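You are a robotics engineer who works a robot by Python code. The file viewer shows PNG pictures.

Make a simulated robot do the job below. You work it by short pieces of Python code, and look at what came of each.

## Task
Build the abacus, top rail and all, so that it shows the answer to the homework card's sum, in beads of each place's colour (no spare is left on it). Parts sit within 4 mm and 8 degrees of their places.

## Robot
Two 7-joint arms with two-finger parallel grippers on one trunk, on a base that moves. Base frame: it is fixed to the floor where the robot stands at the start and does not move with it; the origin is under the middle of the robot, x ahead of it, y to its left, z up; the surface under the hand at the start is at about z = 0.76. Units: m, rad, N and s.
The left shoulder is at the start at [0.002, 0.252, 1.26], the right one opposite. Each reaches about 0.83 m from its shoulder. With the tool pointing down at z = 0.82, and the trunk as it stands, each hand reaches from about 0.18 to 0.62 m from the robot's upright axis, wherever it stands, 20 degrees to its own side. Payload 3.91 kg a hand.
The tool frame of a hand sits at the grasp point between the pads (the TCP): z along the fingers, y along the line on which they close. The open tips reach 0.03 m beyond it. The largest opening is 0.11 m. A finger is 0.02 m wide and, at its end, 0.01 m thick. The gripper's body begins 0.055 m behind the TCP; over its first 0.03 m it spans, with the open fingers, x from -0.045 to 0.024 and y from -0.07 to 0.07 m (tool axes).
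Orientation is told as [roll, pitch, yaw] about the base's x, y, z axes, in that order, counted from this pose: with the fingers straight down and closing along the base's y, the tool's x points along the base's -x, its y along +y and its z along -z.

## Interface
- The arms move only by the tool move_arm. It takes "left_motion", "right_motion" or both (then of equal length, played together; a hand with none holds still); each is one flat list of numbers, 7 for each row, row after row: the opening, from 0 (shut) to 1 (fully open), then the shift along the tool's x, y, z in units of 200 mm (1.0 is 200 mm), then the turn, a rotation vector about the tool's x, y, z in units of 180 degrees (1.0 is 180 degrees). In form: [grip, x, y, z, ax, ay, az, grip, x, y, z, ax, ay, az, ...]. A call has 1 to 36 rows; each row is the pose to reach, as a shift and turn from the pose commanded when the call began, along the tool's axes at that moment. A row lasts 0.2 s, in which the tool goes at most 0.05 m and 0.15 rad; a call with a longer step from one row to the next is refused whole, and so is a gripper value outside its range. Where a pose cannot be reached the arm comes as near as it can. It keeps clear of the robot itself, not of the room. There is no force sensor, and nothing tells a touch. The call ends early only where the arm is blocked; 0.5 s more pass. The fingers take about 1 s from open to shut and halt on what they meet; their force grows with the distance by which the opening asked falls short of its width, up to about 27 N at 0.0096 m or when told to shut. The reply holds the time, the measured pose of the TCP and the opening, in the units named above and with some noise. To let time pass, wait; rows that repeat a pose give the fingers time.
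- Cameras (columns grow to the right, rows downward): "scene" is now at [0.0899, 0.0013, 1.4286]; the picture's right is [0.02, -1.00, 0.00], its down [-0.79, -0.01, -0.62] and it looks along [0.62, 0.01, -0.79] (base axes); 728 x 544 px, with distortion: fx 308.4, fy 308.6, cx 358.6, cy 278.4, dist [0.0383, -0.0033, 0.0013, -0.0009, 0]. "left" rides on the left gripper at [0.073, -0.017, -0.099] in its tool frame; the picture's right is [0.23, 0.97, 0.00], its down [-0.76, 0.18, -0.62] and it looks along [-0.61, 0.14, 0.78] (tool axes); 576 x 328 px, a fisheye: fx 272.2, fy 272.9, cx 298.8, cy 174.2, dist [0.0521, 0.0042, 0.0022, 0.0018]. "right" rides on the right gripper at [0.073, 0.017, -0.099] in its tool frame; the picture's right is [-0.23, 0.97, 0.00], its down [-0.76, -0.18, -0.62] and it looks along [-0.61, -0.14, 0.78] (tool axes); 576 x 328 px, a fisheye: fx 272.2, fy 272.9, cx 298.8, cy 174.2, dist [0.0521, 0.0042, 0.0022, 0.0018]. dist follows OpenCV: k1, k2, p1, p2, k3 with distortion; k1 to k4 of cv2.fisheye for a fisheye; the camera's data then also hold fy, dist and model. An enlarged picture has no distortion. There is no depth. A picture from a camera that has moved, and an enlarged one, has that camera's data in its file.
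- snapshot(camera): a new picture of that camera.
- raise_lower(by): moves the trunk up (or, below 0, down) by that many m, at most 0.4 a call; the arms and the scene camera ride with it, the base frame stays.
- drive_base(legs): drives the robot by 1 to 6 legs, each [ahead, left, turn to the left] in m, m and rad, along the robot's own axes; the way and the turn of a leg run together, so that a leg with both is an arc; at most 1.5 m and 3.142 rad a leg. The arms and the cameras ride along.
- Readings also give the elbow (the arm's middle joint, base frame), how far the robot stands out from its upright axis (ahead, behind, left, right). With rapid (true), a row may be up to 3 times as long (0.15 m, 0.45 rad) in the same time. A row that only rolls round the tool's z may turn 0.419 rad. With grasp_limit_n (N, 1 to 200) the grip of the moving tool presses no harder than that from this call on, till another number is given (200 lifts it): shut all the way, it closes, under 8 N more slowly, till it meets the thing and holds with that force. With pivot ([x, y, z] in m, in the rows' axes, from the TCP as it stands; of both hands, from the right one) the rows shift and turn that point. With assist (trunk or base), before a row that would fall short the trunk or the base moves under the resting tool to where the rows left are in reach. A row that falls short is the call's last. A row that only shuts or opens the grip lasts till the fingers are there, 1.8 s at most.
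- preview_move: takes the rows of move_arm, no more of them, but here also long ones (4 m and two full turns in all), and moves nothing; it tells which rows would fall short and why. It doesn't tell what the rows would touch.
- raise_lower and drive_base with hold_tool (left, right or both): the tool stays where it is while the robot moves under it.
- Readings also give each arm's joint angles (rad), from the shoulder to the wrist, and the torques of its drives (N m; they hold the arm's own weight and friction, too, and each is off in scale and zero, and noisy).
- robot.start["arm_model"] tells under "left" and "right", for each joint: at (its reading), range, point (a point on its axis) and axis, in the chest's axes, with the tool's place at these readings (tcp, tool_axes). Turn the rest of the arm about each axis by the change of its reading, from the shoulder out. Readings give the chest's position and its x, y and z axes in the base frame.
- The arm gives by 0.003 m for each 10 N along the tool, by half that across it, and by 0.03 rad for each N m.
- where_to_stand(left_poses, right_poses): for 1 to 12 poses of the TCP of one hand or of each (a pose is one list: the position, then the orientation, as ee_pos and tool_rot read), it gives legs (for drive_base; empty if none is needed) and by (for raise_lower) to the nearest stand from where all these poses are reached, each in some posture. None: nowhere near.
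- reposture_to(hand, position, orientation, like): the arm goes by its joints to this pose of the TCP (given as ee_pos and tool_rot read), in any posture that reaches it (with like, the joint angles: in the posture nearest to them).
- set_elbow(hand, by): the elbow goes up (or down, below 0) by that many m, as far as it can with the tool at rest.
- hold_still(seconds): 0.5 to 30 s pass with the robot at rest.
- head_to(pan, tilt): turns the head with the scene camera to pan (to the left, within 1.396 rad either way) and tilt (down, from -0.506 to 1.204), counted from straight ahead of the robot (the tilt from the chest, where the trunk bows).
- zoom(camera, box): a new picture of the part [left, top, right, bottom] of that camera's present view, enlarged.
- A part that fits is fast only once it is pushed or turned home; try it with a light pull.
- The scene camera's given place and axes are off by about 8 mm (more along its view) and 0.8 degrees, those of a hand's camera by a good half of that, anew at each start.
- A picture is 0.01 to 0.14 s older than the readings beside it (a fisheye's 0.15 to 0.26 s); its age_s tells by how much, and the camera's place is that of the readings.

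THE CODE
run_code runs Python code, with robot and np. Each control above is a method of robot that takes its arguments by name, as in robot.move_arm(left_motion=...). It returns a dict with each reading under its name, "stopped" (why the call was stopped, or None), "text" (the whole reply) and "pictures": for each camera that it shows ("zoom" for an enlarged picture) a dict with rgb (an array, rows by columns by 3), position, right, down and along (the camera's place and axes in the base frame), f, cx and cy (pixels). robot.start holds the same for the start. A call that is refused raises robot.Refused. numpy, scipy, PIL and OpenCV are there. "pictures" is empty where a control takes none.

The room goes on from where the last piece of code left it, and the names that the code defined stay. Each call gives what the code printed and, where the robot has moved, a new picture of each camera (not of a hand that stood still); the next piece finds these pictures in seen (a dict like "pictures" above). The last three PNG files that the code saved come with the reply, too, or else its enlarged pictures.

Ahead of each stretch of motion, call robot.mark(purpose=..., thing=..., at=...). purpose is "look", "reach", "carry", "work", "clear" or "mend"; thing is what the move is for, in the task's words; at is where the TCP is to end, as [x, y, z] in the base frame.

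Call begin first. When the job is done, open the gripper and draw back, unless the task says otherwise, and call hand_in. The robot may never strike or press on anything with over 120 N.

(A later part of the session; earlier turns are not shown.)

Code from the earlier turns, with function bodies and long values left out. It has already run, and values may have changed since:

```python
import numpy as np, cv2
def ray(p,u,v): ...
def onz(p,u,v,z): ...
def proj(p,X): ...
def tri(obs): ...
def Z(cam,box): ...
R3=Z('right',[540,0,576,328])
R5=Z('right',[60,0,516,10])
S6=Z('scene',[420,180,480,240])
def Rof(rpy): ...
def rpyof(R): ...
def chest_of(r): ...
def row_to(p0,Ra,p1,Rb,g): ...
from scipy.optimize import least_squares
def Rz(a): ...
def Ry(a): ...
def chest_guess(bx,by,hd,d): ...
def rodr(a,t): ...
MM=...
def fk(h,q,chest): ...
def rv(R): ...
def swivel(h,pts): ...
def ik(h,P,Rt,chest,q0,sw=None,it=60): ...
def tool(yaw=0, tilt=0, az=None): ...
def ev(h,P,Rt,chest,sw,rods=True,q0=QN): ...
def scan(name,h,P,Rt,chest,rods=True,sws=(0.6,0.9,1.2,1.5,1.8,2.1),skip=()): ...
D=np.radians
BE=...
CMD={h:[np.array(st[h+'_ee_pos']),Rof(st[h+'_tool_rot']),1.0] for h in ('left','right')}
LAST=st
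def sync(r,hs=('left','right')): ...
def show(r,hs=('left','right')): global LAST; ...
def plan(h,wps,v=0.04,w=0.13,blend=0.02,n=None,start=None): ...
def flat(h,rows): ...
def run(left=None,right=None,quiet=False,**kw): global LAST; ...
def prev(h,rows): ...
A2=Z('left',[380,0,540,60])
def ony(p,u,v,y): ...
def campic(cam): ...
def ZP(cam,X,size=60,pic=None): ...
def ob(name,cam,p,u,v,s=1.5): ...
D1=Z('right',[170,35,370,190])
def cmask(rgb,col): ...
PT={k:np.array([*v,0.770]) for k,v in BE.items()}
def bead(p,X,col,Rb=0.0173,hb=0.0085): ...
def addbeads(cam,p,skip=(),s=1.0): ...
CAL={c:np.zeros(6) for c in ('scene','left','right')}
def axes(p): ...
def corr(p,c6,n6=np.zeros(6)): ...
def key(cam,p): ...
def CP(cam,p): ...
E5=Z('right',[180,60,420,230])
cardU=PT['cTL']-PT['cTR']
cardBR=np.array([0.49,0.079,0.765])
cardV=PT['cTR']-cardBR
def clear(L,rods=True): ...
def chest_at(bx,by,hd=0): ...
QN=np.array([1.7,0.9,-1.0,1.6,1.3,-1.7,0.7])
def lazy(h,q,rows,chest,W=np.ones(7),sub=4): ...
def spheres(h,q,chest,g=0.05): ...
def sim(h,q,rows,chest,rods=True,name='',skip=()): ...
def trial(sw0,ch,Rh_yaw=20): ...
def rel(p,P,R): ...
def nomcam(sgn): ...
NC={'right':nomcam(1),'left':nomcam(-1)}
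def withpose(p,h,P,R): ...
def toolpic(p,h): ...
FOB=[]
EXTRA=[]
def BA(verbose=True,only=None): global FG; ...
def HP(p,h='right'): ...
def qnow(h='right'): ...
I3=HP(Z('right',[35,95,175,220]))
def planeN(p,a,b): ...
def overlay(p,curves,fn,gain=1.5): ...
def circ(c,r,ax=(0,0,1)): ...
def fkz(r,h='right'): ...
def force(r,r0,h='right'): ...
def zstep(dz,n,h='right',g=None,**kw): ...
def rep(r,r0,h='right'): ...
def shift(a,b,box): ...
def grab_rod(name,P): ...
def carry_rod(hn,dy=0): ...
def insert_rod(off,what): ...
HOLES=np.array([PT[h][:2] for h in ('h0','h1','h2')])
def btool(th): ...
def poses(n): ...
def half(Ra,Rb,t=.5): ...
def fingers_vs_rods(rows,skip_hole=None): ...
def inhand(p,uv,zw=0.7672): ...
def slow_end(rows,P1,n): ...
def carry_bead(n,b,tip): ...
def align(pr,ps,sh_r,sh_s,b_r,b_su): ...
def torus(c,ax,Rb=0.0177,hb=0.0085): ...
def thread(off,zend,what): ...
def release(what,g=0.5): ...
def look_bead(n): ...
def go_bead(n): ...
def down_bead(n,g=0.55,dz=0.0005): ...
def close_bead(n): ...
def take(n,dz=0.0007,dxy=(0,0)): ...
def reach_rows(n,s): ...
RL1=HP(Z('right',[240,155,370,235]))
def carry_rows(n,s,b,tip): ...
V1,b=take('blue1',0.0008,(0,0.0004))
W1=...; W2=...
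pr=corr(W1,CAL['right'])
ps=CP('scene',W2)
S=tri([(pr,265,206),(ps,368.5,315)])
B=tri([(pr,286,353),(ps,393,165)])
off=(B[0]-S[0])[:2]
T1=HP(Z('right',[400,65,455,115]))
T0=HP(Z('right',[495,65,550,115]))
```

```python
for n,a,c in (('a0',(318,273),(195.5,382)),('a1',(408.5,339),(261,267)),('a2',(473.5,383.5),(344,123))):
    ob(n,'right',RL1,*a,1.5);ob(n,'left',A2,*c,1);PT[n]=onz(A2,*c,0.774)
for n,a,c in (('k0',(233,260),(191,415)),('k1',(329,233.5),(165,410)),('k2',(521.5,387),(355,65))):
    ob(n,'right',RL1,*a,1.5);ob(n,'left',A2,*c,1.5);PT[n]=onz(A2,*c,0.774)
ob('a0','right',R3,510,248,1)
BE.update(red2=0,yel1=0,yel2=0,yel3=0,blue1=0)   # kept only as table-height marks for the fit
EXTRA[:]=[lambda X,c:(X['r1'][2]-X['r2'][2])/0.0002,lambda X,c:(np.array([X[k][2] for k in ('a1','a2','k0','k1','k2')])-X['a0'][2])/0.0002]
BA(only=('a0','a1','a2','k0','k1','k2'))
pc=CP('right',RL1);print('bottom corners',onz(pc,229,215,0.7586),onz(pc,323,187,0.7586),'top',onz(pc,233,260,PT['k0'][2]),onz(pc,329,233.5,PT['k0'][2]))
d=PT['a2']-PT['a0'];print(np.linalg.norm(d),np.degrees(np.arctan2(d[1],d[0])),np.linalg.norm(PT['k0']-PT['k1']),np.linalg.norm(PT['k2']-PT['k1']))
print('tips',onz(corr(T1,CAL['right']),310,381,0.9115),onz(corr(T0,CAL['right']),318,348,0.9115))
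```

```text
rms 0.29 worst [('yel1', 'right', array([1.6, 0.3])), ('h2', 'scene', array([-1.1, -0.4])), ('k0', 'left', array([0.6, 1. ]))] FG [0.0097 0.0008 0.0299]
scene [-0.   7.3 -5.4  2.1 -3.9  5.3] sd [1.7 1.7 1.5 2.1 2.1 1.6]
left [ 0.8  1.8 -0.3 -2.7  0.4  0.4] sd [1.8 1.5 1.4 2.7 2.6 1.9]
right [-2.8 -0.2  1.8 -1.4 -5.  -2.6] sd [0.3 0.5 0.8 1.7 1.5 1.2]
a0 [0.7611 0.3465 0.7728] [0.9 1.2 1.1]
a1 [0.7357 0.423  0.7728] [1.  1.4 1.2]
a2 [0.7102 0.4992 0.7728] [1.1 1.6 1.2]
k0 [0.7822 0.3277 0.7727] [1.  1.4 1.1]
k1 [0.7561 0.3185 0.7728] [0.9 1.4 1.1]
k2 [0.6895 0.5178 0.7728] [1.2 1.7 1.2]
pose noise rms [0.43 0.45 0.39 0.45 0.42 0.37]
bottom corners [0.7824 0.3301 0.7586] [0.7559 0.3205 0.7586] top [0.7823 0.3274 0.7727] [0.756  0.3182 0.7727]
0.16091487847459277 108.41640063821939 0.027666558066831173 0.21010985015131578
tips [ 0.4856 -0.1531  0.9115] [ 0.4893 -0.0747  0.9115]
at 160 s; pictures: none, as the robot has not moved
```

```python
RC=PT['a1'].copy();RAZ=D(108.4-180);AAZ=np.arctan2(PT['h2'][1]-PT['h0'][1],PT['h2'][0]-PT['h0'][0]);print(np.degrees(AAZ))
def railtool(th):
    bx=np.interp(np.degrees(th),[0,12,25,38],[0,.002,.003,.004]);d=np.array([np.sin(th),0,np.cos(th)])
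    return np.array([bx,0,(np.array([.0098,0,.0299])@d-0.005-bx*d[0])/d[2]])   # rail centre in the tool
for stand in ((0.15,0.22,-0.1),(0.16,0.19,-0.1),(0.15,0.20,-0.2)):
  ch=chest_at(*stand);print(stand,fk('left',QN,ch)[2][1],fk('right',QN,ch)[2][1])
  for th in (15,22):
    Rg=tool(RAZ,D(th));Rh=tool(AAZ,D(th));b=railtool(D(th));G=np.r_[RC[:2],0.766]-Rg@b;T=np.r_[PT['h1'][:2],0.902]-Rh@b
    scan(f'pick{th}','left',G,Rg,ch,False,sws=(1.5,1.8,2.0,2.2,2.4))
    scan(f'up{th}','left',G+[0,0,.32],Rg,ch,False,sws=(1.5,1.8,2.0,2.2,2.4))
    scan(f'place{th}','left',T,Rh,ch,False,sws=(1.5,1.8,2.0,2.2,2.4))
```

```text
-92.6012208512455
(0.15, 0.22, -0.1) [0.2347 0.4651 1.154 ] [ 0.1842 -0.0364  1.154 ]
pick15    |card    5fo L0.87|card    6fo L0.73|card    7fo L0.46|card    7fo L0.22|card    8fo L0.01
up15      |bwall   9bo L0.43|bwall   9bo L0.42|bwall   9bo L0.25|bwall   9bo L0.12|      --         
place15   |      --         |      --         |      --         |      --         |      --         
pick22    |card    5fo L0.98|card    6fo L0.74|card    6fo L0.46|card    7fo L0.21|      --         
up22      |bwall  10bo L0.54|bwall  10bo L0.39|bwall  10bo L0.22|bwall  10bo L0.06|      --         
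place22   |      --         |      --         |      --         |      --         |      --         
(0.16, 0.19, -0.1) [0.2447 0.4351 1.154 ] [ 0.1942 -0.0664  1.154 ]
pick15    |card    4fo L0.86|card    5fo L0.74|card    6fo L0.45|card    7fo L0.20|      --         
up15      |bwall   9bo L0.42|bwall   9bo L0.36|bwall   9bo L0.19|bwall   9bo L0.04|      --         
place15   |      --         |      --         |      --         |      --         |      --         
pick22    |card    4fo L0.96|card    5fo L0.76|card    6fo L0.45|card    7fo L0.19|      --         
up22      |bwall  10bo L0.54|bwall  10bo L0.32|bwall  10bo L0.15|      --         |      --         
place22   |      --         |      --         |      --         |      --         |      --         
(0.15, 0.2, -0.2) [0.2587 0.4354 1.154 ] [ 0.1584 -0.0585  1.154 ]
pick15    |card    4fo L0.86|card    6fo L0.77|card    7fo L0.44|card    8fo L0.15|      --         
up15      |bwall   9bo L0.43|bwall   9bo L0.24|bwall   9bo L0.06|      --         |      --         
place15   |      --         |      --         |      --         |      --         |      --         
pick22    |card    5fo L0.93|card    6fo L0.80|card    6fo L0.44|card    7fo L0.14|      --         
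up22      |bwall  10bo L0.54|bwall  10bo L0.18|bwall  10bo L0.00|      --         |      --         
place22   |card    4up L0.04|card    8up L0.02|      --         |      --         |      --
at 160 s; pictures: none, as the robot has not moved
```

```python
bx,by,hd=LAST['robot x, y, heading'];chN=chest_of(LAST)
def ride(P,R,a,b):
    M=Rz(b[2]-a[2]);return M@(np.array(P)-[a[0],a[1],0])+[b[0],b[1],0],M@R
def ride_chest(ch,a,b): return ride(ch[0],ch[1],a,b)
SA=(bx,by,hd);SB=(0.125,0.205,-0.4);chB=ride_chest(chN,SA,SB)
TH=15
Rg=tool(RAZ,D(TH));Rh=tool(AAZ,D(TH));bR=railtool(D(TH));GR=np.r_[RC[:2],0.766]-Rg@bR;TR=np.r_[PT['h1'][:2],0.902]-Rh@bR
PkB=(np.array([0.30,-0.21,0.98]),tool(D(10),D(62)));PkA=ride(*PkB,SB,SA)
HvB=(np.r_[GR[:2],1.10]+[-0.01,0.02,0],Rg);HvA=ride(*HvB,SB,SA)
print(PkA[0],HvA[0])
CMD['left'][0]=np.array(LAST['left_ee_pos']);CMD['left'][1]=Rof(LAST['left_tool_rot'])
P,R,_=CMD['right']
rowsR=plan('right',[(np.r_[P[:2],0.985],None,0.5),(np.r_[(P[:2]+PkA[0][:2])/2+[-0.02,0],1.0],half(R,PkA[1],.45),0.5),(*PkA,0.5)],v=0.032,start=(P,R,0.5))
qR=sim('right',qnow(),rowsR,chN,True,'fold',('body','cam','wrist'));print(fingers_vs_rods(rowsR))
rowsL=plan('left',[(*HvA,0.55)],v=0.03,n=len(rowsR));qL=sim('left',qnow('left'),rowsL,chN,True,'left out')
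for t in np.linspace(0,1,6):
    ch=ride_chest(chN,SA,tuple(np.array(SA)+(np.array(SB)-SA)*t))
    print('  ride',{k:v[0] for k,v in clear(spheres('right',qR,ch)).items()},clear(spheres('left',qL,ch))['card'])
def rail_trial(qL):
    s=(*HvB,0.55);rows=plan('left',[(GR+[0,0,.1],Rg,.55),(GR,Rg,.55)],start=s);q=sim('left',qL,rows,chB,False,'pick');s=rows[-1]
    rows=plan('left',[(np.r_[GR[:2],1.10],Rg,0),([0.58,0.0,1.10],Rh,0),(TR+[0,0,.04],Rh,0),(TR,Rh,0)],start=s,v=0.03);q=sim('left',q,rows,chB,False,'place');print(fk('left',q,chB)[2][3])
    La=spheres('left',q,chB);Lb=spheres('right',qR,chB);print('arms apart',min(np.linalg.norm(a[0]-c[0])-a[1]-c[1] for a in La for c in Lb))
rail_trial(qL)
for sw in (1.6,1.8,2.0):
    q,e=ik('left',*HvB,chB,qL,sw);print(sw,q.round(2),e);rail_trial(q)
```

```text
[0.48   0.0859 0.98  ] [0.3824 0.8623 1.1   ]
fold      n17 err38 lim0.00 sw0.91 [ 2.97  2.53 -2.43  2.51  1.46 -1.06 -0.46] rwall:5bo bwall:40bo card:13bo table:9up rods:8fo
1.6
left out  n17 err0 lim0.01 sw1.20 [ 1.73  1.34 -0.83  1.74  1.7  -1.8  -0.43] rwall:87up bwall:43bo card:28bo table:27bo rods:72up
  ride {'rwall': 0.142, 'bwall': 0.402, 'card': 0.13, 'table': 0.094, 'rods': 0.06} (0.34, 'body')
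  ride {'rwall': 0.125, 'bwall': 0.444, 'card': 0.198, 'table': 0.094, 'rods': 0.046} (0.265, 'body')
  ride {'rwall': 0.116, 'bwall': 0.493, 'card': 0.257, 'table': 0.094, 'rods': 0.067} (0.201, 'body')
  ride {'rwall': 0.09, 'bwall': 0.548, 'card': 0.315, 'table': 0.094, 'rods': 0.104} (0.164, 'body')
  ride {'rwall': 0.071, 'bwall': 0.607, 'card': 0.372, 'table': 0.094, 'rods': 0.151} (0.155, 'upper')
  ride {'rwall': 0.041, 'bwall': 0.669, 'card': 0.425, 'table': 0.094, 'rods': 0.212} (0.095, 'upper')
pick      n10 err0 lim0.23 sw1.64 [ 1.23  1.26 -1.13  1.64  1.46 -1.05 -0.53] rwall:72up bwall:9bo card:5fo table:7bo
place     n37 err0 lim0.18 sw1.24 [ 1.76 -0.18 -1.38  1.25  1.21 -1.45  0.18] rwall:18bo bwall:9bo card:2up table:8bo
[0.5295 0.207  1.0781]
arms apart 0.15804775479950064
1.6 [ 2.97  1.32 -2.41  1.74  1.95 -1.5  -0.5 ] 0.04734067083925524
pick      n10 err0 lim0.00 sw2.16 [ 2.28  1.16 -2.5   1.64  1.83 -0.65 -0.57] rwall:72up bwall:9bo card:8fo table:7bo
place     n37 err0 lim0.03 sw2.28 [ 2.34 -0.29 -2.12  1.25  2.09 -0.84  0.12] rwall:18bo bwall:9bo card:8fo table:8bo
[0.5064 0.1846 1.2367]
arms apart 0.15804778880972267
1.8 [ 2.97  1.22 -2.57  1.76  2.07 -1.36 -0.56] 0.0929860473237468
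pick      n10 err0 lim0.00 sw2.16 [ 2.28  1.16 -2.5   1.64  1.83 -0.65 -0.57] rwall:72up bwall:9bo card:8fo table:7bo
place     n37 err0 lim0.03 sw2.28 [ 2.34 -0.29 -2.13  1.25  2.09 -0.84  0.12] rwall:18bo bwall:9bo card:8fo table:8bo
[0.5063 0.1846 1.2367]
arms apart 0.1580477887724875
2.0 [ 2.97  1.11 -2.57  1.77  2.22 -1.23 -0.64] 0.11687486653708742
pick      n10 err50 lim0.00 sw2.20 [ 2.31  1.14 -2.55  1.64  1.86 -0.63 -0.58] rwall:72up bwall:6bo card:8fo table:7bo
place     n37 err0 lim0.00 sw2.30 [ 2.35 -0.3  -2.14  1.25  2.12 -0.83  0.11] rwall:18bo bwall:9bo card:8fo table:8bo
[0.5037 0.1832 1.24  ]
arms apart 0.15804778539643183
at 160 s; pictures: none, as the robot has not moved
```

```python
qc=qnow();tgt=np.array([0.488,-0.151,0.90])
def cost(q):
    m=MM['right'];P,R,pts,_=fk('right',q,chB);o,A=NC['right'];o=P+R@o;A=R@A;v=A.T@(tgt-o);v/=np.linalg.norm(v)
    r=[8*(v[0]-0.0),8*(v[1]+0.42),10*(o[2]-0.96),6*(o[1]+0.2),5*A[2,0]]
    r+=list(0.35*(q-qc))+list(30*np.maximum(0,0.16-np.minimum(q-m['lo'],m['hi']-q)))
    for t in (0,.33,.66,1):
        c=clear(spheres('right',q,ride_chest(chN,SA,tuple(np.array(SA)+(np.array(SB)-SA)*t))))
        r+=[60*max(0,0.06-c[k][0]) for k in ('rwall','card','rods','table')]
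    r+=[40*max(0,P[0]-0.33)]
    return np.array(r)
_cl=clear
def clear(L,rods=True):
    out={}
    def up(k,d,n):
        if k not in out or d<out[k][0]: out[k]=(float(d),n)
    for c,r,n in L:
        up('rwall',(c[1]-(-0.368+0.08*(c[0]-0.32)))-r,n);up('bwall',(0.958-0.08*(c[1]+0.3))-c[0]-r,n)
        v=c-cardBR;a=np.clip(v@cardU/(cardU@cardU),0,1);b=np.clip(v@cardV/(cardV@cardV),0,1)
        up('card',np.linalg.norm(v-a*cardU-b*cardV)-r,n);up('table',c[2]-r-0.762,n)
        if rods:
            for hx,hy in HOLES: up('rods',np.linalg.norm(c-[hx,hy,min(c[2],0.93)])-r-0.006,n)
    return out
sol=least_squares(cost,np.array([2.0,2.2,-1.7,2.33,1.2,-0.6,0.3]),diff_step=1e-3,max_nfev=40);qF=sol.x
PB,RB,ptsB,_=fk('right',qF,chB);PA,RA,ptsA,_=fk('right',qF,chN);print(qF.round(2),'B',PB,np.degrees(rpyof(RB)).round(),'elbow',ptsB[3],'cam',PB+RB@NC['right'][0],'A',PA,np.degrees(rpyof(RA)).round())
P,R,_=CMD['right']
rowsR=plan('right',[(np.r_[P[:2],0.985],None,0.5),(np.r_[(P[:2]+PA[:2])/2+[0.01,0],1.0],half(R,RA,.5),0.5),(PA,RA,0.5)],v=0.032,start=(P,R,0.5))
qR=sim('right',qnow(),rowsR,chN,True,'fold',('body','cam','wrist'));print(fingers_vs_rods(rowsR),fingers_vs_rods(rowsR[4:]))
for t in np.linspace(0,1,6):
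    ch=ride_chest(chN,SA,tuple(np.array(SA)+(np.array(SB)-SA)*t));print('  ride',{k:(round(v[0],3),v[1]) for k,v in clear(spheres('right',qR,ch)).items()})
for q1 in (2.1,2.25,2.4):
    q=qL.copy()
    for k in range(30):
        q[0]+=np.clip(q1-q[0],-.05,.05);q[2]-=np.clip(q1-q[0],-.05,.05);q,e=ik('left',*HvB,chB,q)
    print(q1,q.round(2),e);rail_trial(q)
```

```text
[ 2.08  2.42 -2.29  2.37  2.71 -0.64 -2.16] B [ 0.1986 -0.2268  0.9288] [-41. -70.  62.] elbow [-0.2271 -0.1798  1.1179] cam [ 0.0903 -0.2663  0.8823] A [0.4131 0.0078 0.9288] [-41. -70. 102.]
fold      n18 err0 lim0.00 sw1.62 [ 2.28  2.57 -2.31  2.37  2.4  -0.77 -1.85] rwall:5bo bwall:45bo card:21bo table:9ca rods:8fo
1.6 4.2
  ride {'rwall': (0.122, 'upper'), 'bwall': (0.496, 'body'), 'card': (0.206, 'body'), 'table': (0.087, 'cam'), 'rods': (0.05, 'body')}
  ride {'rwall': (0.108, 'fore'), 'bwall': (0.545, 'body'), 'card': (0.272, 'body'), 'table': (0.087, 'cam'), 'rods': (0.09, 'body')}
  ride {'rwall': (0.087, 'fore'), 'bwall': (0.599, 'body'), 'card': (0.329, 'body'), 'table': (0.087, 'cam'), 'rods': (0.14, 'body')}
  ride {'rwall': (0.069, 'fore'), 'bwall': (0.657, 'body'), 'card': (0.38, 'body'), 'table': (0.087, 'cam'), 'rods': (0.187, 'body')}
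  ride {'rwall': (0.056, 'fore'), 'bwall': (0.717, 'body'), 'card': (0.43, 'body'), 'table': (0.087, 'cam'), 'rods': (0.245, 'body')}
  ride {'rwall': (0.053, 'fore'), 'bwall': (0.778, 'body'), 'card': (0.477, 'body'), 'table': (0.087, 'cam'), 'rods': (0.306, 'body')}
2.1 [ 2.1   1.38 -1.28  1.74  1.77 -1.71 -0.44] 0.00017138927642381438
pick      n10 err0 lim0.32 sw1.80 [ 1.6   1.28 -1.6   1.64  1.56 -0.93 -0.53] rwall:72up bwall:9bo card:6fo table:7bo
place     n37 err0 lim0.23 sw1.54 [ 1.93 -0.17 -1.6   1.25  1.44 -1.28  0.22] rwall:18bo bwall:9bo card:5up table:8bo
[0.539  0.2072 1.1257]
arms apart 0.2718750547690268
2.25 [ 2.25  1.39 -1.45  1.74  1.8  -1.68 -0.45] 0.00018648136739892162
pick      n10 err0 lim0.35 sw1.85 [ 1.74  1.28 -1.77  1.64  1.59 -0.89 -0.53] rwall:72up bwall:9bo card:6fo table:7bo
place     n37 err0 lim0.23 sw1.67 [ 2.   -0.18 -1.69  1.25  1.54 -1.2   0.23] rwall:18bo bwall:9bo card:6fo table:8bo
[0.539  0.2055 1.1467]
arms apart 0.27187506640175807
2.4 [ 2.4   1.39 -1.62  1.74  1.82 -1.65 -0.46] 0.00012289355169750775
pick      n10 err0 lim0.37 sw1.91 [ 1.88  1.26 -1.94  1.64  1.63 -0.84 -0.53] rwall:72up bwall:9bo card:6fo table:7bo
place     n37 err0 lim0.21 sw1.80 [ 2.08 -0.19 -1.79  1.25  1.65 -1.12  0.22] rwall:18bo bwall:9bo card:6fo table:8bo
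[0.5365 0.2028 1.1677]
arms apart 0.27187507951012485
at 160 s; pictures: none, as the robot has not moved
```

```python
P,R,_=CMD['right']
up=plan('right',[(np.r_[P[:2],0.985],None,0.5)],v=0.032,start=(P,R,0.5));qU=lazy('right',qnow(),up,chN)[-1][0];print(qU.round(2))
for PA,az,ln in (((0.44,0.02,1.0),57,60),((0.44,0.005,0.98),55,58),((0.45,-0.01,0.98),50,55)):
    RA=tool(D(az),D(ln));PA=np.array(PA);qF=lazy('right',qU,[(PA,RA,.5)],chN,sub=1)[-1][0];qF,e=ik('right',PA,RA,chN,qF);print('qF',qF.round(2),e)
    mids=[fk('right',qU+(qF-qU)*t,chN)[:2] for t in (.33,.66)]
    rowsR=plan('right',[(np.r_[P[:2],0.985],None,0.5)]+[(a,c,0.5) for a,c in mids]+[(PA,RA,0.5)],v=0.032,start=(P,R,0.5))
    qR=sim('right',qnow(),rowsR,chN,True,'fold',('body','cam','wrist'));print(fingers_vs_rods(rowsR[4:]),[m[0] for m in mids])
    w={}
    for t in np.linspace(0,1,6):
        for k,v in clear(spheres('right',qR,ride_chest(chN,SA,tuple(np.array(SA)+(np.array(SB)-SA)*t)))).items(): w[k]=min(w.get(k,(9,)),(round(v[0],3),v[1]))
    PB,RB=fk('right',qR,chB)[:2];o=PB+RB@NC['right'][0];v=(RB@NC['right'][1]).T@(tgt-o);print('  ride',w,'B',PB,'cam',o,'target px',272*v[:2]/v[2]+[299,174])
```

```text
[ 1.97  2.22 -1.5   2.09  1.59 -1.32  0.08]
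qF [ 2.42  2.5  -1.97  2.51  1.93 -0.91 -0.75] 0.031664477657073926
fold      n16 err15 lim0.00 sw1.09 [ 2.67  2.56 -2.03  2.51  1.88 -1.15 -0.72] rwall:5bo bwall:45bo card:21bo table:15up rods:8fo
7.3 [array([ 0.4697, -0.162 ,  0.9683]), array([ 0.4611, -0.0838,  0.969 ])]
  ride {'rwall': (0.033, 'body'), 'bwall': (0.455, 'body'), 'card': (0.212, 'body'), 'table': (0.149, 'upper'), 'rods': (0.08, 'body')} B [ 0.2265 -0.2474  0.9968] cam [ 0.105  -0.2694  0.982 ] target px [313.3875  70.2621]
qF [ 2.38  2.51 -2.    2.51  1.89 -0.89 -0.79] 0.015472663667546547
fold      n15 err7 lim0.00 sw1.27 [ 2.48  2.54 -2.02  2.51  1.88 -0.99 -0.78] rwall:5bo bwall:45bo card:21bo table:16bo rods:8fo
6.5 [array([ 0.4661, -0.1649,  0.9626]), array([ 0.4552, -0.088 ,  0.9573])]
  ride {'rwall': (0.033, 'body'), 'bwall': (0.463, 'body'), 'card': (0.215, 'body'), 'table': (0.175, 'cam'), 'rods': (0.069, 'body')} B [ 0.2169 -0.2523  0.9782] cam [ 0.0941 -0.2688  0.9681] target px [328.4352  90.7125]
qF [ 2.34  2.49 -1.95  2.51  1.82 -0.86 -0.67] 0.014158329094568689
fold      n15 err7 lim0.00 sw1.32 [ 2.43  2.5  -1.98  2.51  1.81 -0.94 -0.67] rwall:5bo bwall:45bo card:22bo table:16bo rods:8fo
7.0 [array([ 0.4709, -0.1689,  0.9653]), array([ 0.463 , -0.0972,  0.9607])]
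  ride {'rwall': (0.022, 'body'), 'bwall': (0.459, 'body'), 'card': (0.222, 'body'), 'table': (0.183, 'cam'), 'rods': (0.071, 'body')} B [ 0.215  -0.2697  0.9785] cam [ 0.0908 -0.2755  0.9751] target px [358.8308  95.3846]
at 160 s; pictures: none, as the robot has not moved
```

```python
SM=(0.082,0.243,-0.05);SB=(0.125,0.235,-0.42);chB=ride_chest(chN,SA,SB)
PATH=[tuple(np.array(SA)+(np.array(SM)-SA)*t) for t in (0,.5,1)]+[tuple(np.array(SM)+(np.array(SB)-SM)*t) for t in (.5,1)]
CHS=[ride_chest(chN,SA,s) for s in PATH]
res=[]
for wa in (-30,-37,-44,-51):
  for wd in (0.26,0.275):
    for wz in (1.06,1.10):
      for az in (50,62):
        RA=tool(D(az),D(60));S=fk('right',qU,chN)[2][1];W=np.array([S[0]+wd*np.cos(D(wa)),S[1]+wd*np.sin(D(wa)),wz]);PA=W+0.19*RA[:,2]
        q,e=ik('right',PA,RA,chN,[2.15,2.3,-1.9,2.3,1.8,-0.8,-0.7]);m=MM['right'];lm=np.min(np.minimum(q-m['lo'],m['hi']-q))
        c=min(min((v[0],k,v[1]) for k,v in clear(spheres('right',q,ch)).items()) for ch in CHS)
        PB,RB=fk('right',q,chB)[:2];o=PB+RB@NC['right'][0];v=(RB@NC['right'][1]).T@(tgt-o)
        if e<1e-3: res.append((round(c[0],3),c[1:],round(lm,2),wa,wd,wz,az,PA.round(3),q.round(2),(272*v[:2]/v[2]+[299,174]).round()))
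for x in sorted([x for x in res if x[2]>0.07],key=lambda x:-x[0])[:8]: print(*x)
```

```text
0.038 ('rwall', 'fore') 0.12 -51 0.275 1.06 62 [ 0.46  -0.003  0.965] [ 2.29  2.36 -2.04  2.4   2.11 -0.82 -1.07] [302.  99.]
0.038 ('rwall', 'fore') 0.08 -51 0.275 1.1 62 [ 0.46  -0.003  1.005] [ 2.27  2.36 -1.88  2.43  2.15 -0.88 -0.97] [297.  71.]
0.037 ('rwall', 'fore') 0.12 -44 0.275 1.06 62 [0.485 0.02  0.965] [ 2.32  2.24 -2.09  2.4   2.03 -0.72 -0.96] [308.  95.]
0.037 ('rwall', 'fore') 0.08 -44 0.275 1.1 62 [0.485 0.02  1.005] [ 2.3   2.24 -1.93  2.43  2.07 -0.79 -0.85] [302.  64.]
0.023 ('rwall', 'body') 0.12 -51 0.275 1.06 50 [ 0.488 -0.022  0.965] [ 2.29  2.36 -2.04  2.4   1.95 -0.67 -0.85] [367.  84.]
0.023 ('rwall', 'body') 0.08 -51 0.275 1.1 50 [ 0.488 -0.022  1.005] [ 2.27  2.36 -1.88  2.43  1.99 -0.74 -0.75] [362.  54.]
0.021 ('rwall', 'body') 0.12 -44 0.275 1.06 50 [0.513 0.    0.965] [ 2.29  2.23 -2.07  2.4   1.84 -0.57 -0.7 ] [374.  79.]
0.021 ('rwall', 'body') 0.08 -44 0.275 1.1 50 [0.513 0.    1.005] [ 2.27  2.23 -1.91  2.43  1.88 -0.65 -0.61] [369.  46.]
at 160 s; pictures: none, as the robot has not moved
```

```python
Wc=Z('scene',[300,200,400,320])
A_=[];b_=[]
for cam,p,uvs in (('scene',S6,((500,0),(399,337))),('right',I3,((361,453),(303,575))),('right',D1,((194,465),(181,575))),('right',E5,((117,441),(108,515)))):
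    pc=CP(cam,p)
    for uv in uvs:
        o,d=ray(pc,*uv);n=np.array([-d[1],d[0]])/np.hypot(*d[:2]);A_.append(n);b_.append(n@o[:2])
X=np.linalg.lstsq(np.array(A_),np.array(b_),rcond=None)[0];print('corner',X,(np.array(A_)@X-b_).round(4))
pc=CP('scene',Wc);print([proj(pc,[*X,z]).round() for z in (0.8,1.0)])
print('table edge',onz(CP('right',R5),157,93,.7586),onz(CP('right',R5),328,524,.7586),onz(CP('right',D1),220,500,.7586),onz(CP('right',D1),0,200,.7586))
```

```text
corner [ 0.9459 -0.3229] [ 0.0007  0.0011  0.0003 -0.     -0.0001 -0.0015  0.0002 -0.0005]
[array([370., 391.]), array([365., 141.])]
table edge [ 0.3215 -0.3358  0.7586] [ 0.8478 -0.2972  0.7586] [ 0.9358 -0.2875  0.7586] [ 0.6121 -0.3137  0.7586]
at 160 s; pictures: 333_zoom.png
```

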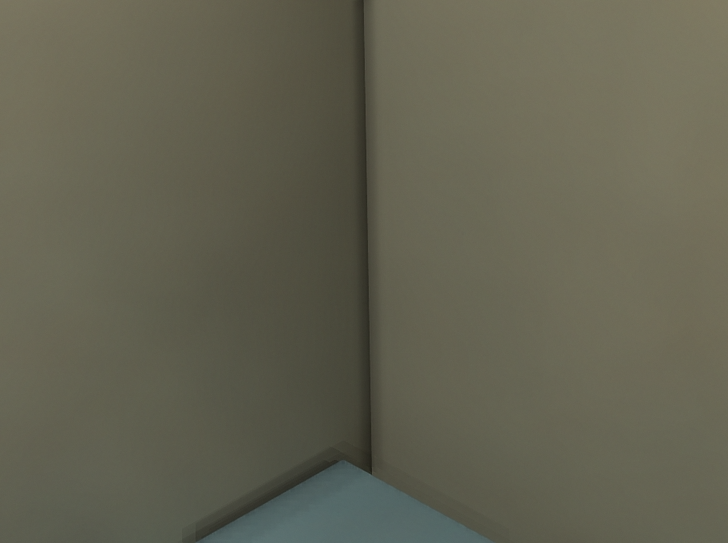

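```python
PA=np.array([0.46,-0.003,0.98]);RA=tool(D(62),D(60));qF,e=ik('right',PA,RA,chN,[2.29,2.36,-2.04,2.4,2.11,-0.82,-1.07])
mids=[fk('right',qU+(qF-qU)*t,chN)[:2] for t in (.33,.66)]
P,R,_=CMD['right']
rowsR=plan('right',[(np.r_[P[:2],0.985],None,0.5)]+[(np.r_[a[:2],max(a[2],0.985)],c,0.5) for a,c in mids]+[(PA,RA,0.5)],v=0.032,start=(P,R,0.5))
qR=sim('right',qnow(),rowsR,chN,True,'fold',('body','cam','wrist'));print(fingers_vs_rods(rowsR[4:]),qF.round(2))
print([{k:round(v[0],3) for k,v in clear(spheres('right',qR,ch)).items()} for ch in CHS])
release('blue bead on the 1s rod');X2=Z('right',[235,40,375,200])
pv=robot.preview_move(right_motion=flat('right',rowsR))['text'];print(pv)
if 'every row' in pv:
    robot.mark(purpose='clear',thing='right hand away from the abacus',at=PA.tolist())
    r=run(right=rowsR)
```

```text
fold      n16 err0 lim0.10 sw1.36 [ 2.43  2.41 -2.02  2.41  2.04 -0.95 -0.95] rwall:5bo bwall:44bo card:21bo table:16bo rods:8fo
6.8 [ 2.28  2.36 -1.98  2.41  2.12 -0.84 -1.03]
[{'rwall': 0.09, 'bwall': 0.439, 'card': 0.206, 'table': 0.173, 'rods': 0.06}, {'rwall': 0.079, 'bwall': 0.514, 'card': 0.303, 'table': 0.173, 'rods': 0.093}, {'rwall': 0.045, 'bwall': 0.598, 'card': 0.387, 'table': 0.173, 'rods': 0.151}, {'rwall': 0.038, 'bwall': 0.672, 'card': 0.444, 'table': 0.173, 'rods': 0.218}, {'rwall': 0.041, 'bwall': 0.75, 'card': 0.493, 'table': 0.173, 'rods': 0.292}]
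open 0.0552
every row is in reach
t 164.7 stopped None base [0.0792, 0.2914, 0.298] chest [0.1187, 0.301, 1.1611]
right [ 0.4604 -0.003   0.9808] rpy [ -0.1 -59.8  62.1] err mm [0.4 0.  0.8] deg [-0.18  0.06  0.  ] w 0.0552
   q [2.374, 2.391, -2.004, 2.414, 2.063, -0.911, -0.974] elbow [0.0881, -0.2307, 1.0626] sw 1.41 tq [-3.28, -4.0, 7.6, 2.19, 0.51, 0.5, 0.23]
at 165 s; pictures: scene, right, 335_zoom.png
```

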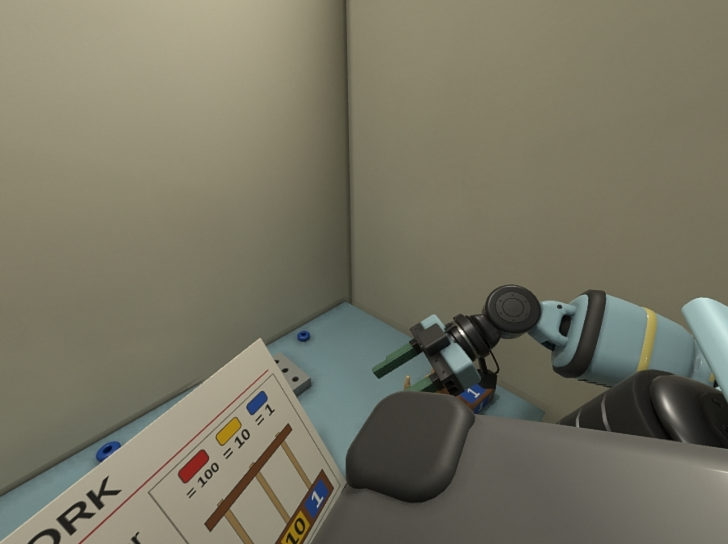

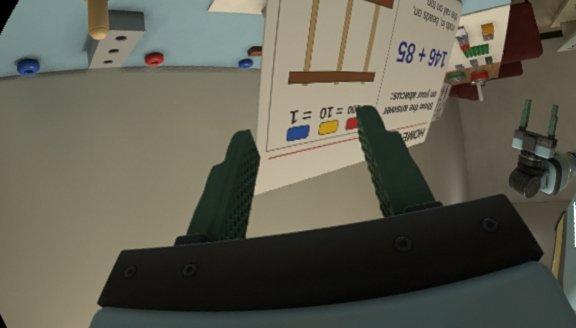

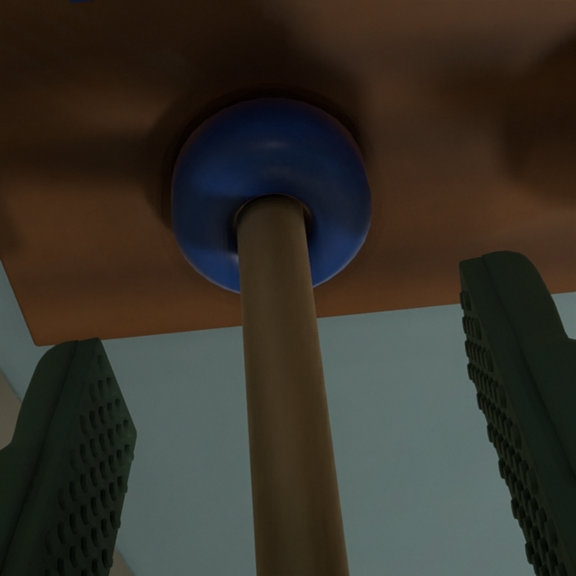

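```python
chN=chest_of(LAST);chB=ride_chest(chN,SA,SB);CHS=[ride_chest(chN,SA,s) for s in PATH]
HvB=(np.r_[GR[:2],1.10]+[-0.01,0.02,0],Rg);HvA=ride(*HvB,SB,SA);print(HvA[0])
qL2,e=ik('left',*HvA,chN,[2.4,1.39,-1.62,1.74,1.82,-1.65,-0.46]);print(qL2.round(2),e)
q0=qnow('left')
for t in np.linspace(0,1,5): p,R_,pts,_=fk('left',q0+(qL2-q0)*t,chN);print(p,np.degrees(rpyof(R_)).round(),pts[3])
print([(round(clear(spheres('left',qL2,ch))['card'][0],3),fk('left',qL2,ch)[0].round(2)) for ch in CHS])
qR=qnow();rail_trial(qL2)
print([round(clear(spheres('right',qR,ch))['rwall'][0],3) for ch in CHS])
robot.mark(purpose='reach',thing='top rail',at=GR.tolist())
r=robot.reposture_to(hand='left',position=HvA[0].tolist(),orientation=rpyof(HvA[1]).tolist(),like=qL2.tolist());CMD['left']=[HvA[0],HvA[1],0.6];show(r)
```

```text
[0.3906 0.8457 1.1   ]
[ 2.4   1.37 -1.62  1.77  1.82 -1.63 -0.38] 1.3995270001946207e-06
[0.1971 0.7029 1.0058] [-16.   5. -56.] [-0.0179  0.8715  1.1624]
[0.254  0.7306 1.0178] [-12.  -1. -49.] [0.0001 0.8756 1.1563]
[0.3067 0.7636 1.037 ] [ -9.  -6. -42.] [0.0201 0.8787 1.1585]
[0.3532 0.8019 1.064 ] [ -5. -11. -36.] [0.0392 0.8802 1.1692]
[0.3906 0.8457 1.1   ] [  0. -15. -30.] [0.0551 0.8795 1.1876]
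[(0.323, array([0.39, 0.85, 1.1 ])), (0.231, array([0.48, 0.76, 1.1 ])), (0.16, array([0.56, 0.66, 1.1 ])), (0.157, array([0.65, 0.56, 1.1 ])), (0.123, array([0.72, 0.45, 1.1 ]))]
pick      n10 err0 lim0.39 sw1.90 [ 1.87  1.24 -1.94  1.67  1.59 -0.84 -0.43] rwall:73bo bwall:9bo card:7fo table:7bo
place     n37 err0 lim0.14 sw1.78 [ 2.06 -0.26 -1.78  1.1   1.67 -1.14  0.16] rwall:18bo bwall:9bo card:7fo table:8bo
[0.52  0.206 1.161]
arms apart 0.24593581258986516
[0.086, 0.076, 0.044, 0.039, 0.042]
t 167.1 stopped None base [0.0792, 0.2914, 0.298] chest [0.118, 0.3012, 1.1639]
left [0.3902 0.8463 1.0985] rpy [ -0.3 -15.1 -30.4] err mm [-0.4  0.6 -1.5] deg [-0.32  0.11  0.01] w 0.0655
   q [2.381, 1.368, -1.613, 1.773, 1.82, -1.63, -0.384] elbow [0.0561, 0.88, 1.1866] sw 1.41 tq [9.18, -2.42, 7.82, 0.1, 0.13, 0.13, -0.04]
right [ 0.4602 -0.0027  0.9811] rpy [ -0.1 -59.8  61.9] err mm [0.2 0.3 1.1] deg [-0.23  0.09 -0.17] w 0.0552
   q [2.368, 2.389, -2.011, 2.412, 2.059, -0.906, -0.977] elbow [0.0851, -0.2289, 1.0624] sw 1.41 tq [-3.49, -3.76, 7.12, 2.01, 0.56, 0.48, 0.14]
at 167 s; pictures: scene, left
```

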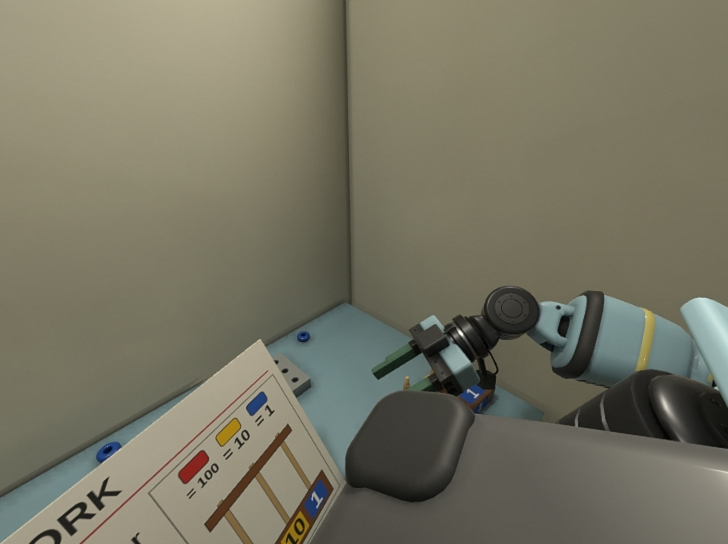

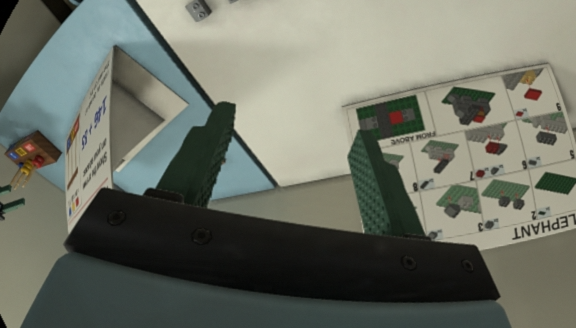

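```python
def leg(a,b):
    th=b[2]-a[2];v=Rz(-(a[2]+th/2))[:2,:2]@(np.array(b[:2])-a[:2])/np.sinc(th/2/np.pi);return [float(v[0]),float(v[1]),float(th)]
SM=(0.082,0.252,-0.05);SB=(0.125,0.24,-0.42);legs=[leg(SA,SM),leg(SM,SB)];print(legs)
robot.mark(purpose='reach',thing='top rail',at=GR.tolist())
r=robot.drive_base(legs=legs);sync(r);show(r)
print(clear(spheres('right',qnow(),chest_of(r))))
```

```text
[[-0.002105195034265678, -0.03964353030180132, -0.348], [0.0448677278926846, -0.0016674186902273847, -0.37]]
t 169.8 stopped None base [0.1281, 0.2375, -0.419] chest [0.1622, 0.2213, 1.1629]
left [0.725  0.4542 1.1003] rpy [ -0.3 -15.  -71.5] err mm [0. 0. 0.] deg [0. 0. 0.] w 0.0655
   q [2.381, 1.368, -1.611, 1.775, 1.819, -1.63, -0.382] elbow [0.4949, 0.6986, 1.1883] sw 1.41 tq [9.79, -2.7, 7.53, -0.08, 0.13, 0.2, -0.1]
right [ 0.2204 -0.2329  0.9793] rpy [ -0.1 -59.9  20.9] err mm [0. 0. 0.] deg [0. 0. 0.] w 0.0552
   q [2.368, 2.389, -2.011, 2.412, 2.059, -0.906, -0.977] elbow [-0.2096, -0.1611, 1.0656] sw 1.41 tq [-3.83, -4.41, 7.41, 2.04, 0.59, 0.46, 0.18]
{'rwall': (0.04642420733457384, 'body'), 'bwall': (0.7469621498806883, 'body'), 'card': (0.4891396023690135, 'body'), 'table': (0.17390127569176517, 'cam'), 'rods': (0.2894043087447872, 'body')}
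at 170 s; pictures: scene, right, left
```

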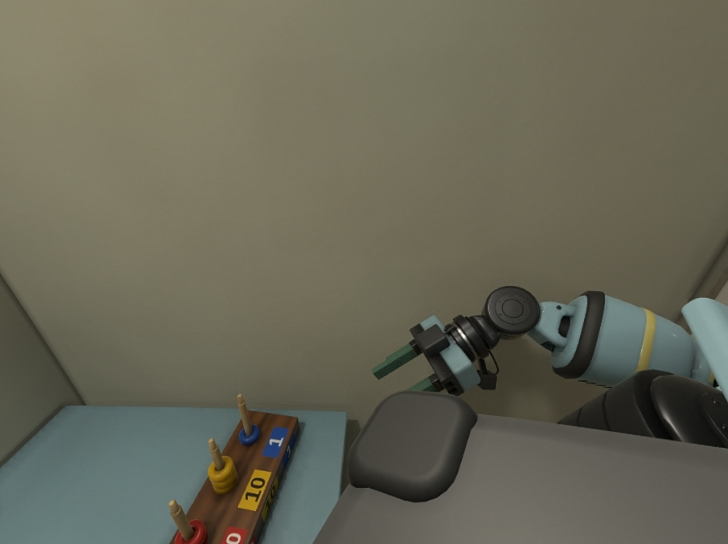

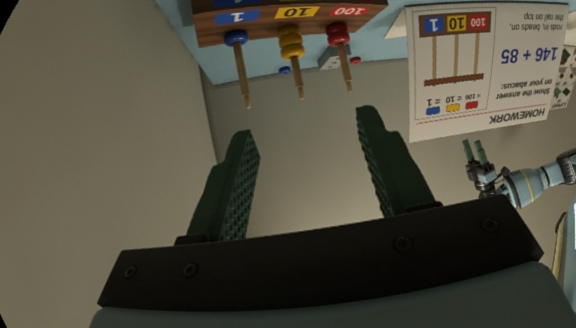

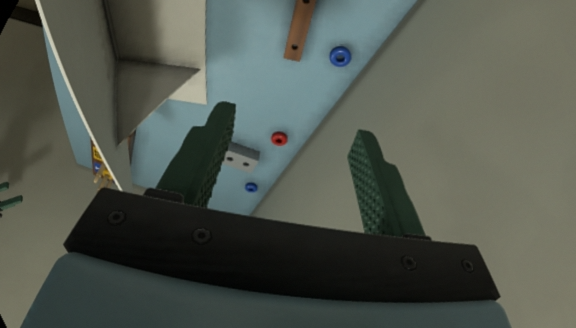

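```python
LA=HP(ZP('left',PT['a1'],140),'left');LF1=Z('left',[200,85,255,150]);LF2=Z('left',[335,115,390,175])
LB=HP(Z('left',[225,115,305,200]),'left');print(addbeads('left',LB,skip=('red2','yel1','yel2','yel3','blue1')))
LA=HP(ZP('left',PT['a1'],140),'left');LF1=Z('left',[200,85,255,150]);LF2=Z('left',[335,115,390,175])
```

```text
[('red3', 1.01), ('blue2', 1.06)]
at 170 s; pictures: 349_zoom.png, 350_zoom.png, 351_zoom.png
```

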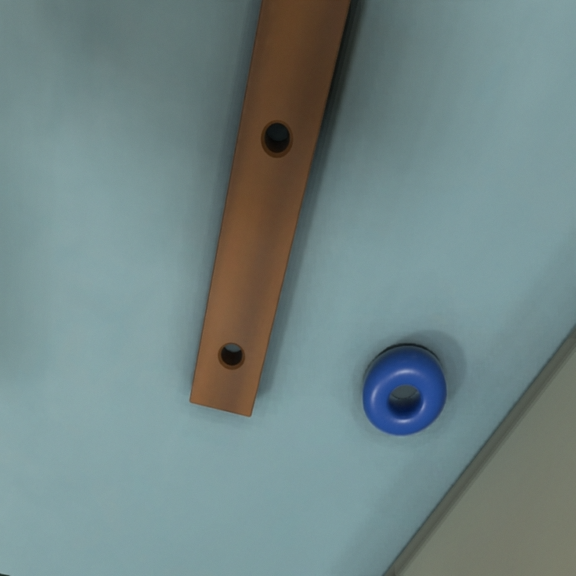

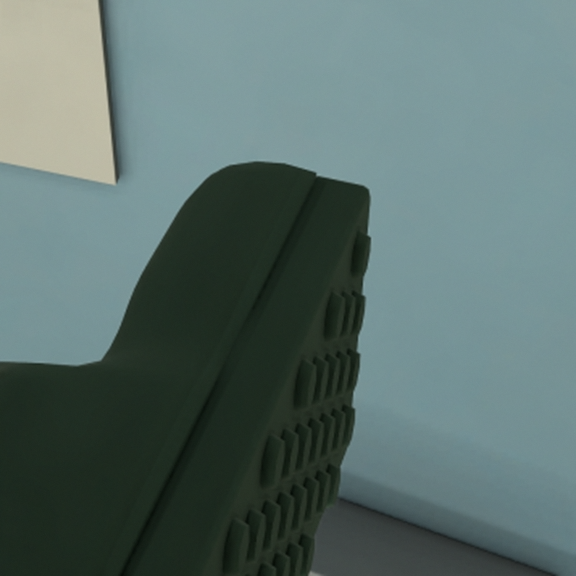

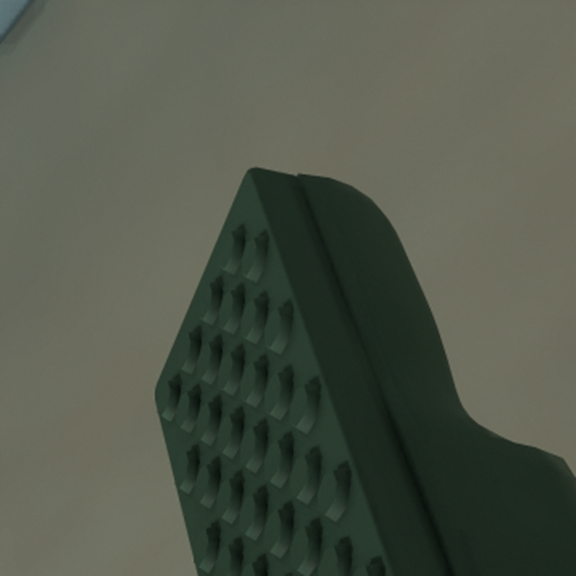

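```python
for p,uv,sx,sy in ((LF1,(371,188),1,-1),(LF2,(250,165),1,1),(LF2,(154,392),-1,1)):
    FOB.append(('left',withpose({k:x for k,x in p.items() if k!='rgb'},'left',np.zeros(3),np.eye(3)),*uv,sx,sy,0.0655))
for n,uv in dict(a1=(277,139),a0=(231.5,356),k1=(190,402),k0=(251,416)).items(): ob(n,'left',LA,*uv,1)
BA(only=('a0','a1','a2','k0','k1','k2','h1'))
d=PT['a2']-PT['a0'];print(np.linalg.norm(d),np.degrees(np.arctan2(d[1],d[0])))
pc=CP('left',LA);print('hole dia',np.linalg.norm(onz(pc,261.5,139,PT['a1'][2])-onz(pc,292.5,139,PT['a1'][2])),np.linalg.norm(onz(pc,265.5,137,PT['a1'][2])-onz(pc,289,137,PT['a1'][2])))
RV=HP(Z('right',[225,5,370,130]));SV=Z('scene',[140,385,290,540])
```

```text
rms 0.30 worst [('yel1', 'right', array([1.7, 0.3])), ('h2', 'scene', array([-1. , -0.3])), ('a1', 'right', array([ 0.2, -1. ]))] FG [0.0097 0.0008 0.0299]
scene [-0.3  7.6 -5.3  2.4 -3.4  4.8] sd [1.7 1.6 1.4 2.  2.  1.6]
left [ 2.1  1.1 -0.3 -3.3 -1.   0.3] sd [0.3 0.5 1.  1.7 1.6 1.6]
right [-2.7 -0.1  1.6 -1.4 -5.2 -3.3] sd [0.3 0.5 0.7 1.7 1.4 1.1]
a0 [0.7608 0.3468 0.7723] [0.7 0.7 0.9]
a1 [0.7353 0.423  0.7724] [0.7 0.8 0.9]
a2 [0.7099 0.4992 0.7723] [0.9 1.  0.9]
h1 [ 0.4878 -0.1511  0.7996] [0.5 0.4 0.9]
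k0 [0.7819 0.3283 0.7722] [0.7 0.8 0.9]
k1 [0.7558 0.3191 0.7722] [0.7 0.8 0.9]
k2 [0.6891 0.5177 0.7723] [1.  1.1 0.9]
pose noise rms [0.44 0.46 0.38 0.48 0.42 0.45]
0.16061944449431947 108.4840176336319
hole dia 0.01107370813534323 0.00838254329081873
at 170 s; pictures: 352_zoom.png, 353_zoom.png
```

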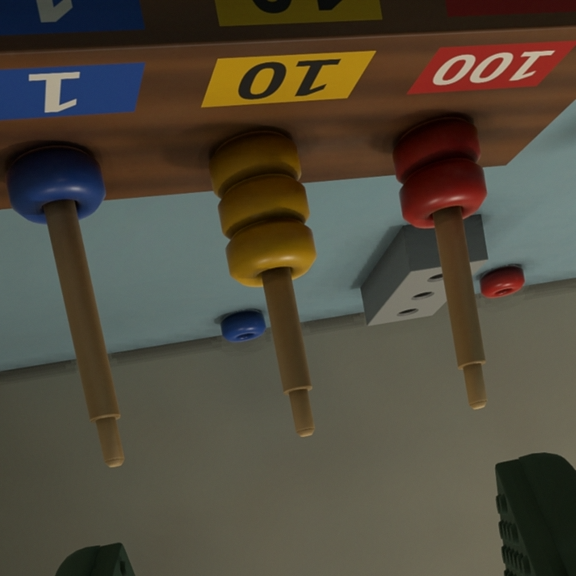

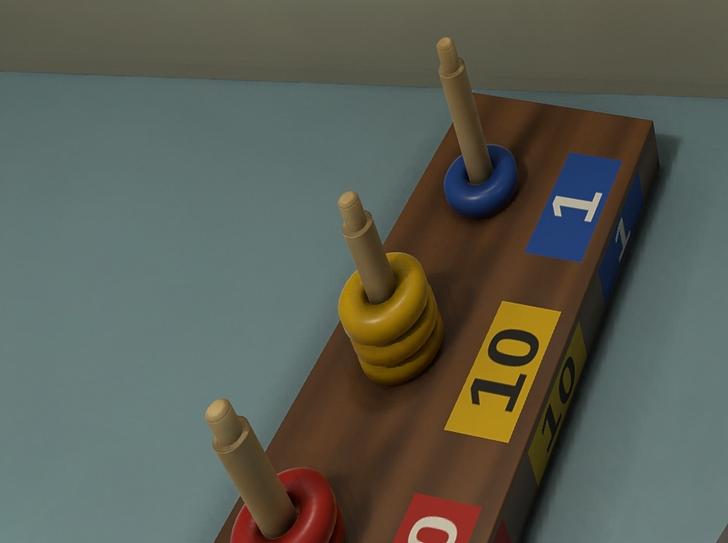

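```python
RC=PT['a1'].copy();RAZ=np.arctan2(d[1],d[0])-np.pi;Rg=tool(RAZ,D(TH));GR=np.r_[RC[:2],0.766]-Rg@bR;print(GR,bR)
rows=plan('left',[(GR+[0,0,0.16],Rg,0.6),(GR+[0,0,0.04],Rg,0.6)],v=0.032,blend=0.018)
sim('left',qnow('left'),rows+[(GR,Rg,.6)],chest_of(LAST),False,'pick');prev('left',rows)
robot.mark(purpose='reach',thing='top rail',at=GR.tolist())
r=run(left=rows)
LC=HP(Z('left',[200,0,400,200]),'left');pc=corr(LC,CAL['left'])
print([proj(pc,PT[k]).round(1) for k in ('a0','a1','a2','k0','k1')])
```

```text
[0.7338 0.4275 0.7924] [0.0022 0.     0.0268]
pick      n12 err0 lim0.39 sw1.90 [ 1.85  1.23 -1.92  1.68  1.57 -0.84 -0.41] rwall:73bo bwall:9bo card:7fo table:7bo
every row is in reach
t 172.3 stopped None base [0.1283, 0.2375, -0.419] chest [0.1624, 0.2215, 1.1633]
left [0.734 0.427 0.831] rpy [  0.1 -15.1 -71.6] err mm [ 0.2 -0.5 -1.4] deg [-0.03 -0.13 -0.07] w 0.0655
   q [1.88, 1.281, -1.838, 1.744, 1.567, -0.948, -0.394] elbow [0.5178, 0.6807, 1.1299] sw 1.81 tq [11.13, 4.01, 7.37, 1.12, 0.01, 0.11, -0.07]
[array([236.4, 494. ]), array([288.5, 303.5]), array([ 407.4, -128.4]), array([263.1, 538.4]), array([189.6, 526.4])]
at 172 s; pictures: scene, left, 356_zoom.png
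```

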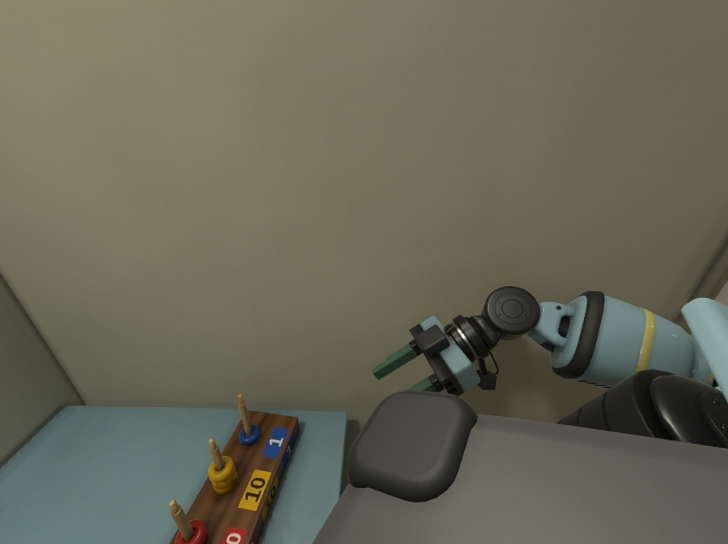

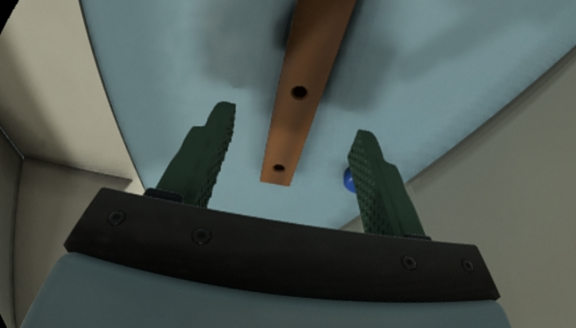

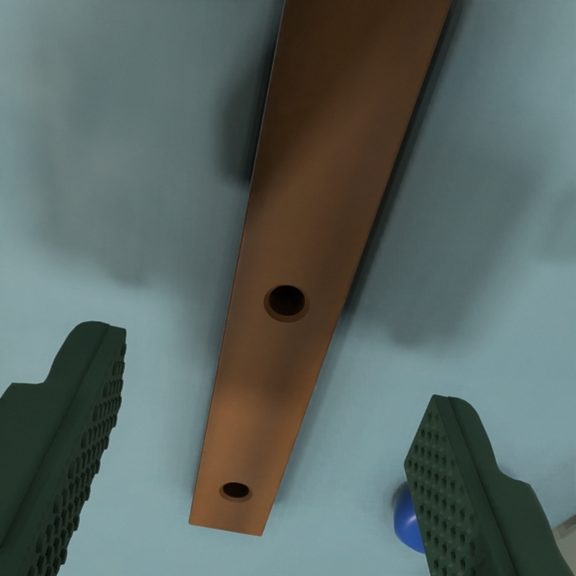

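```python
for n,uv in dict(a1=(286.5,303),a0=(235.5,492),k1=(189,523),k0=(261.5,536)).items(): ob(n,'left',LC,*uv,1)
P=CMD['left'][0].copy();G=GR+[-0.0003,0,0.0003];N=6
r=run(left=[(P+(G-P)*(0.5-0.5*np.cos(np.pi*(i+1)/N)),Rg,0.6) for i in range(N)])
LD0=Z('left',[200,0,400,200]);pc=corr(withpose(LD0,'left',G,Rg),CAL['left']);print(proj(pc,PT['a1']),proj(pc,PT['a0']))
if not r['stopped']:
    r=run(left=[(G,Rg,0.0)],grasp_limit_n=25)
    LD=Z('left',[200,0,400,200]);LD2=Z('left',[200,0,420,2])
```

```text
t 173.9 stopped None base [0.1283, 0.2375, -0.419] chest [0.1615, 0.2211, 1.1647]
left [0.7353 0.4282 0.7916] rpy [  0.2 -15.1 -71.6] err mm [ 1.8  0.7 -1.1] deg [-0.01 -0.18 -0.06] w 0.0655
   q [1.812, 1.232, -1.881, 1.674, 1.559, -0.845, -0.412] elbow [0.5279, 0.6681, 1.1217] sw 1.88 tq [11.05, 4.87, 6.68, 0.75, 0.02, 0.15, -0.08]
[276.4552 420.1035] [221.9819 595.8865]
t 174.6 stopped None base [0.1283, 0.2375, -0.419] chest [0.1615, 0.2211, 1.1647]
left [0.7353 0.4284 0.7915] rpy [  0.2 -15.2 -71.6] err mm [ 1.8  0.9 -1.2] deg [-0.12 -0.22 -0.06] w 0.0274
   q [1.812, 1.232, -1.881, 1.674, 1.559, -0.843, -0.414] elbow [0.5279, 0.6681, 1.1217] sw 1.88 tq [11.1, 4.59, 7.07, 1.02, 0.08, -0.03, -0.04]
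at 175 s; pictures: scene, left, 359_zoom.png, 361_zoom.png, 362_zoom.png
```

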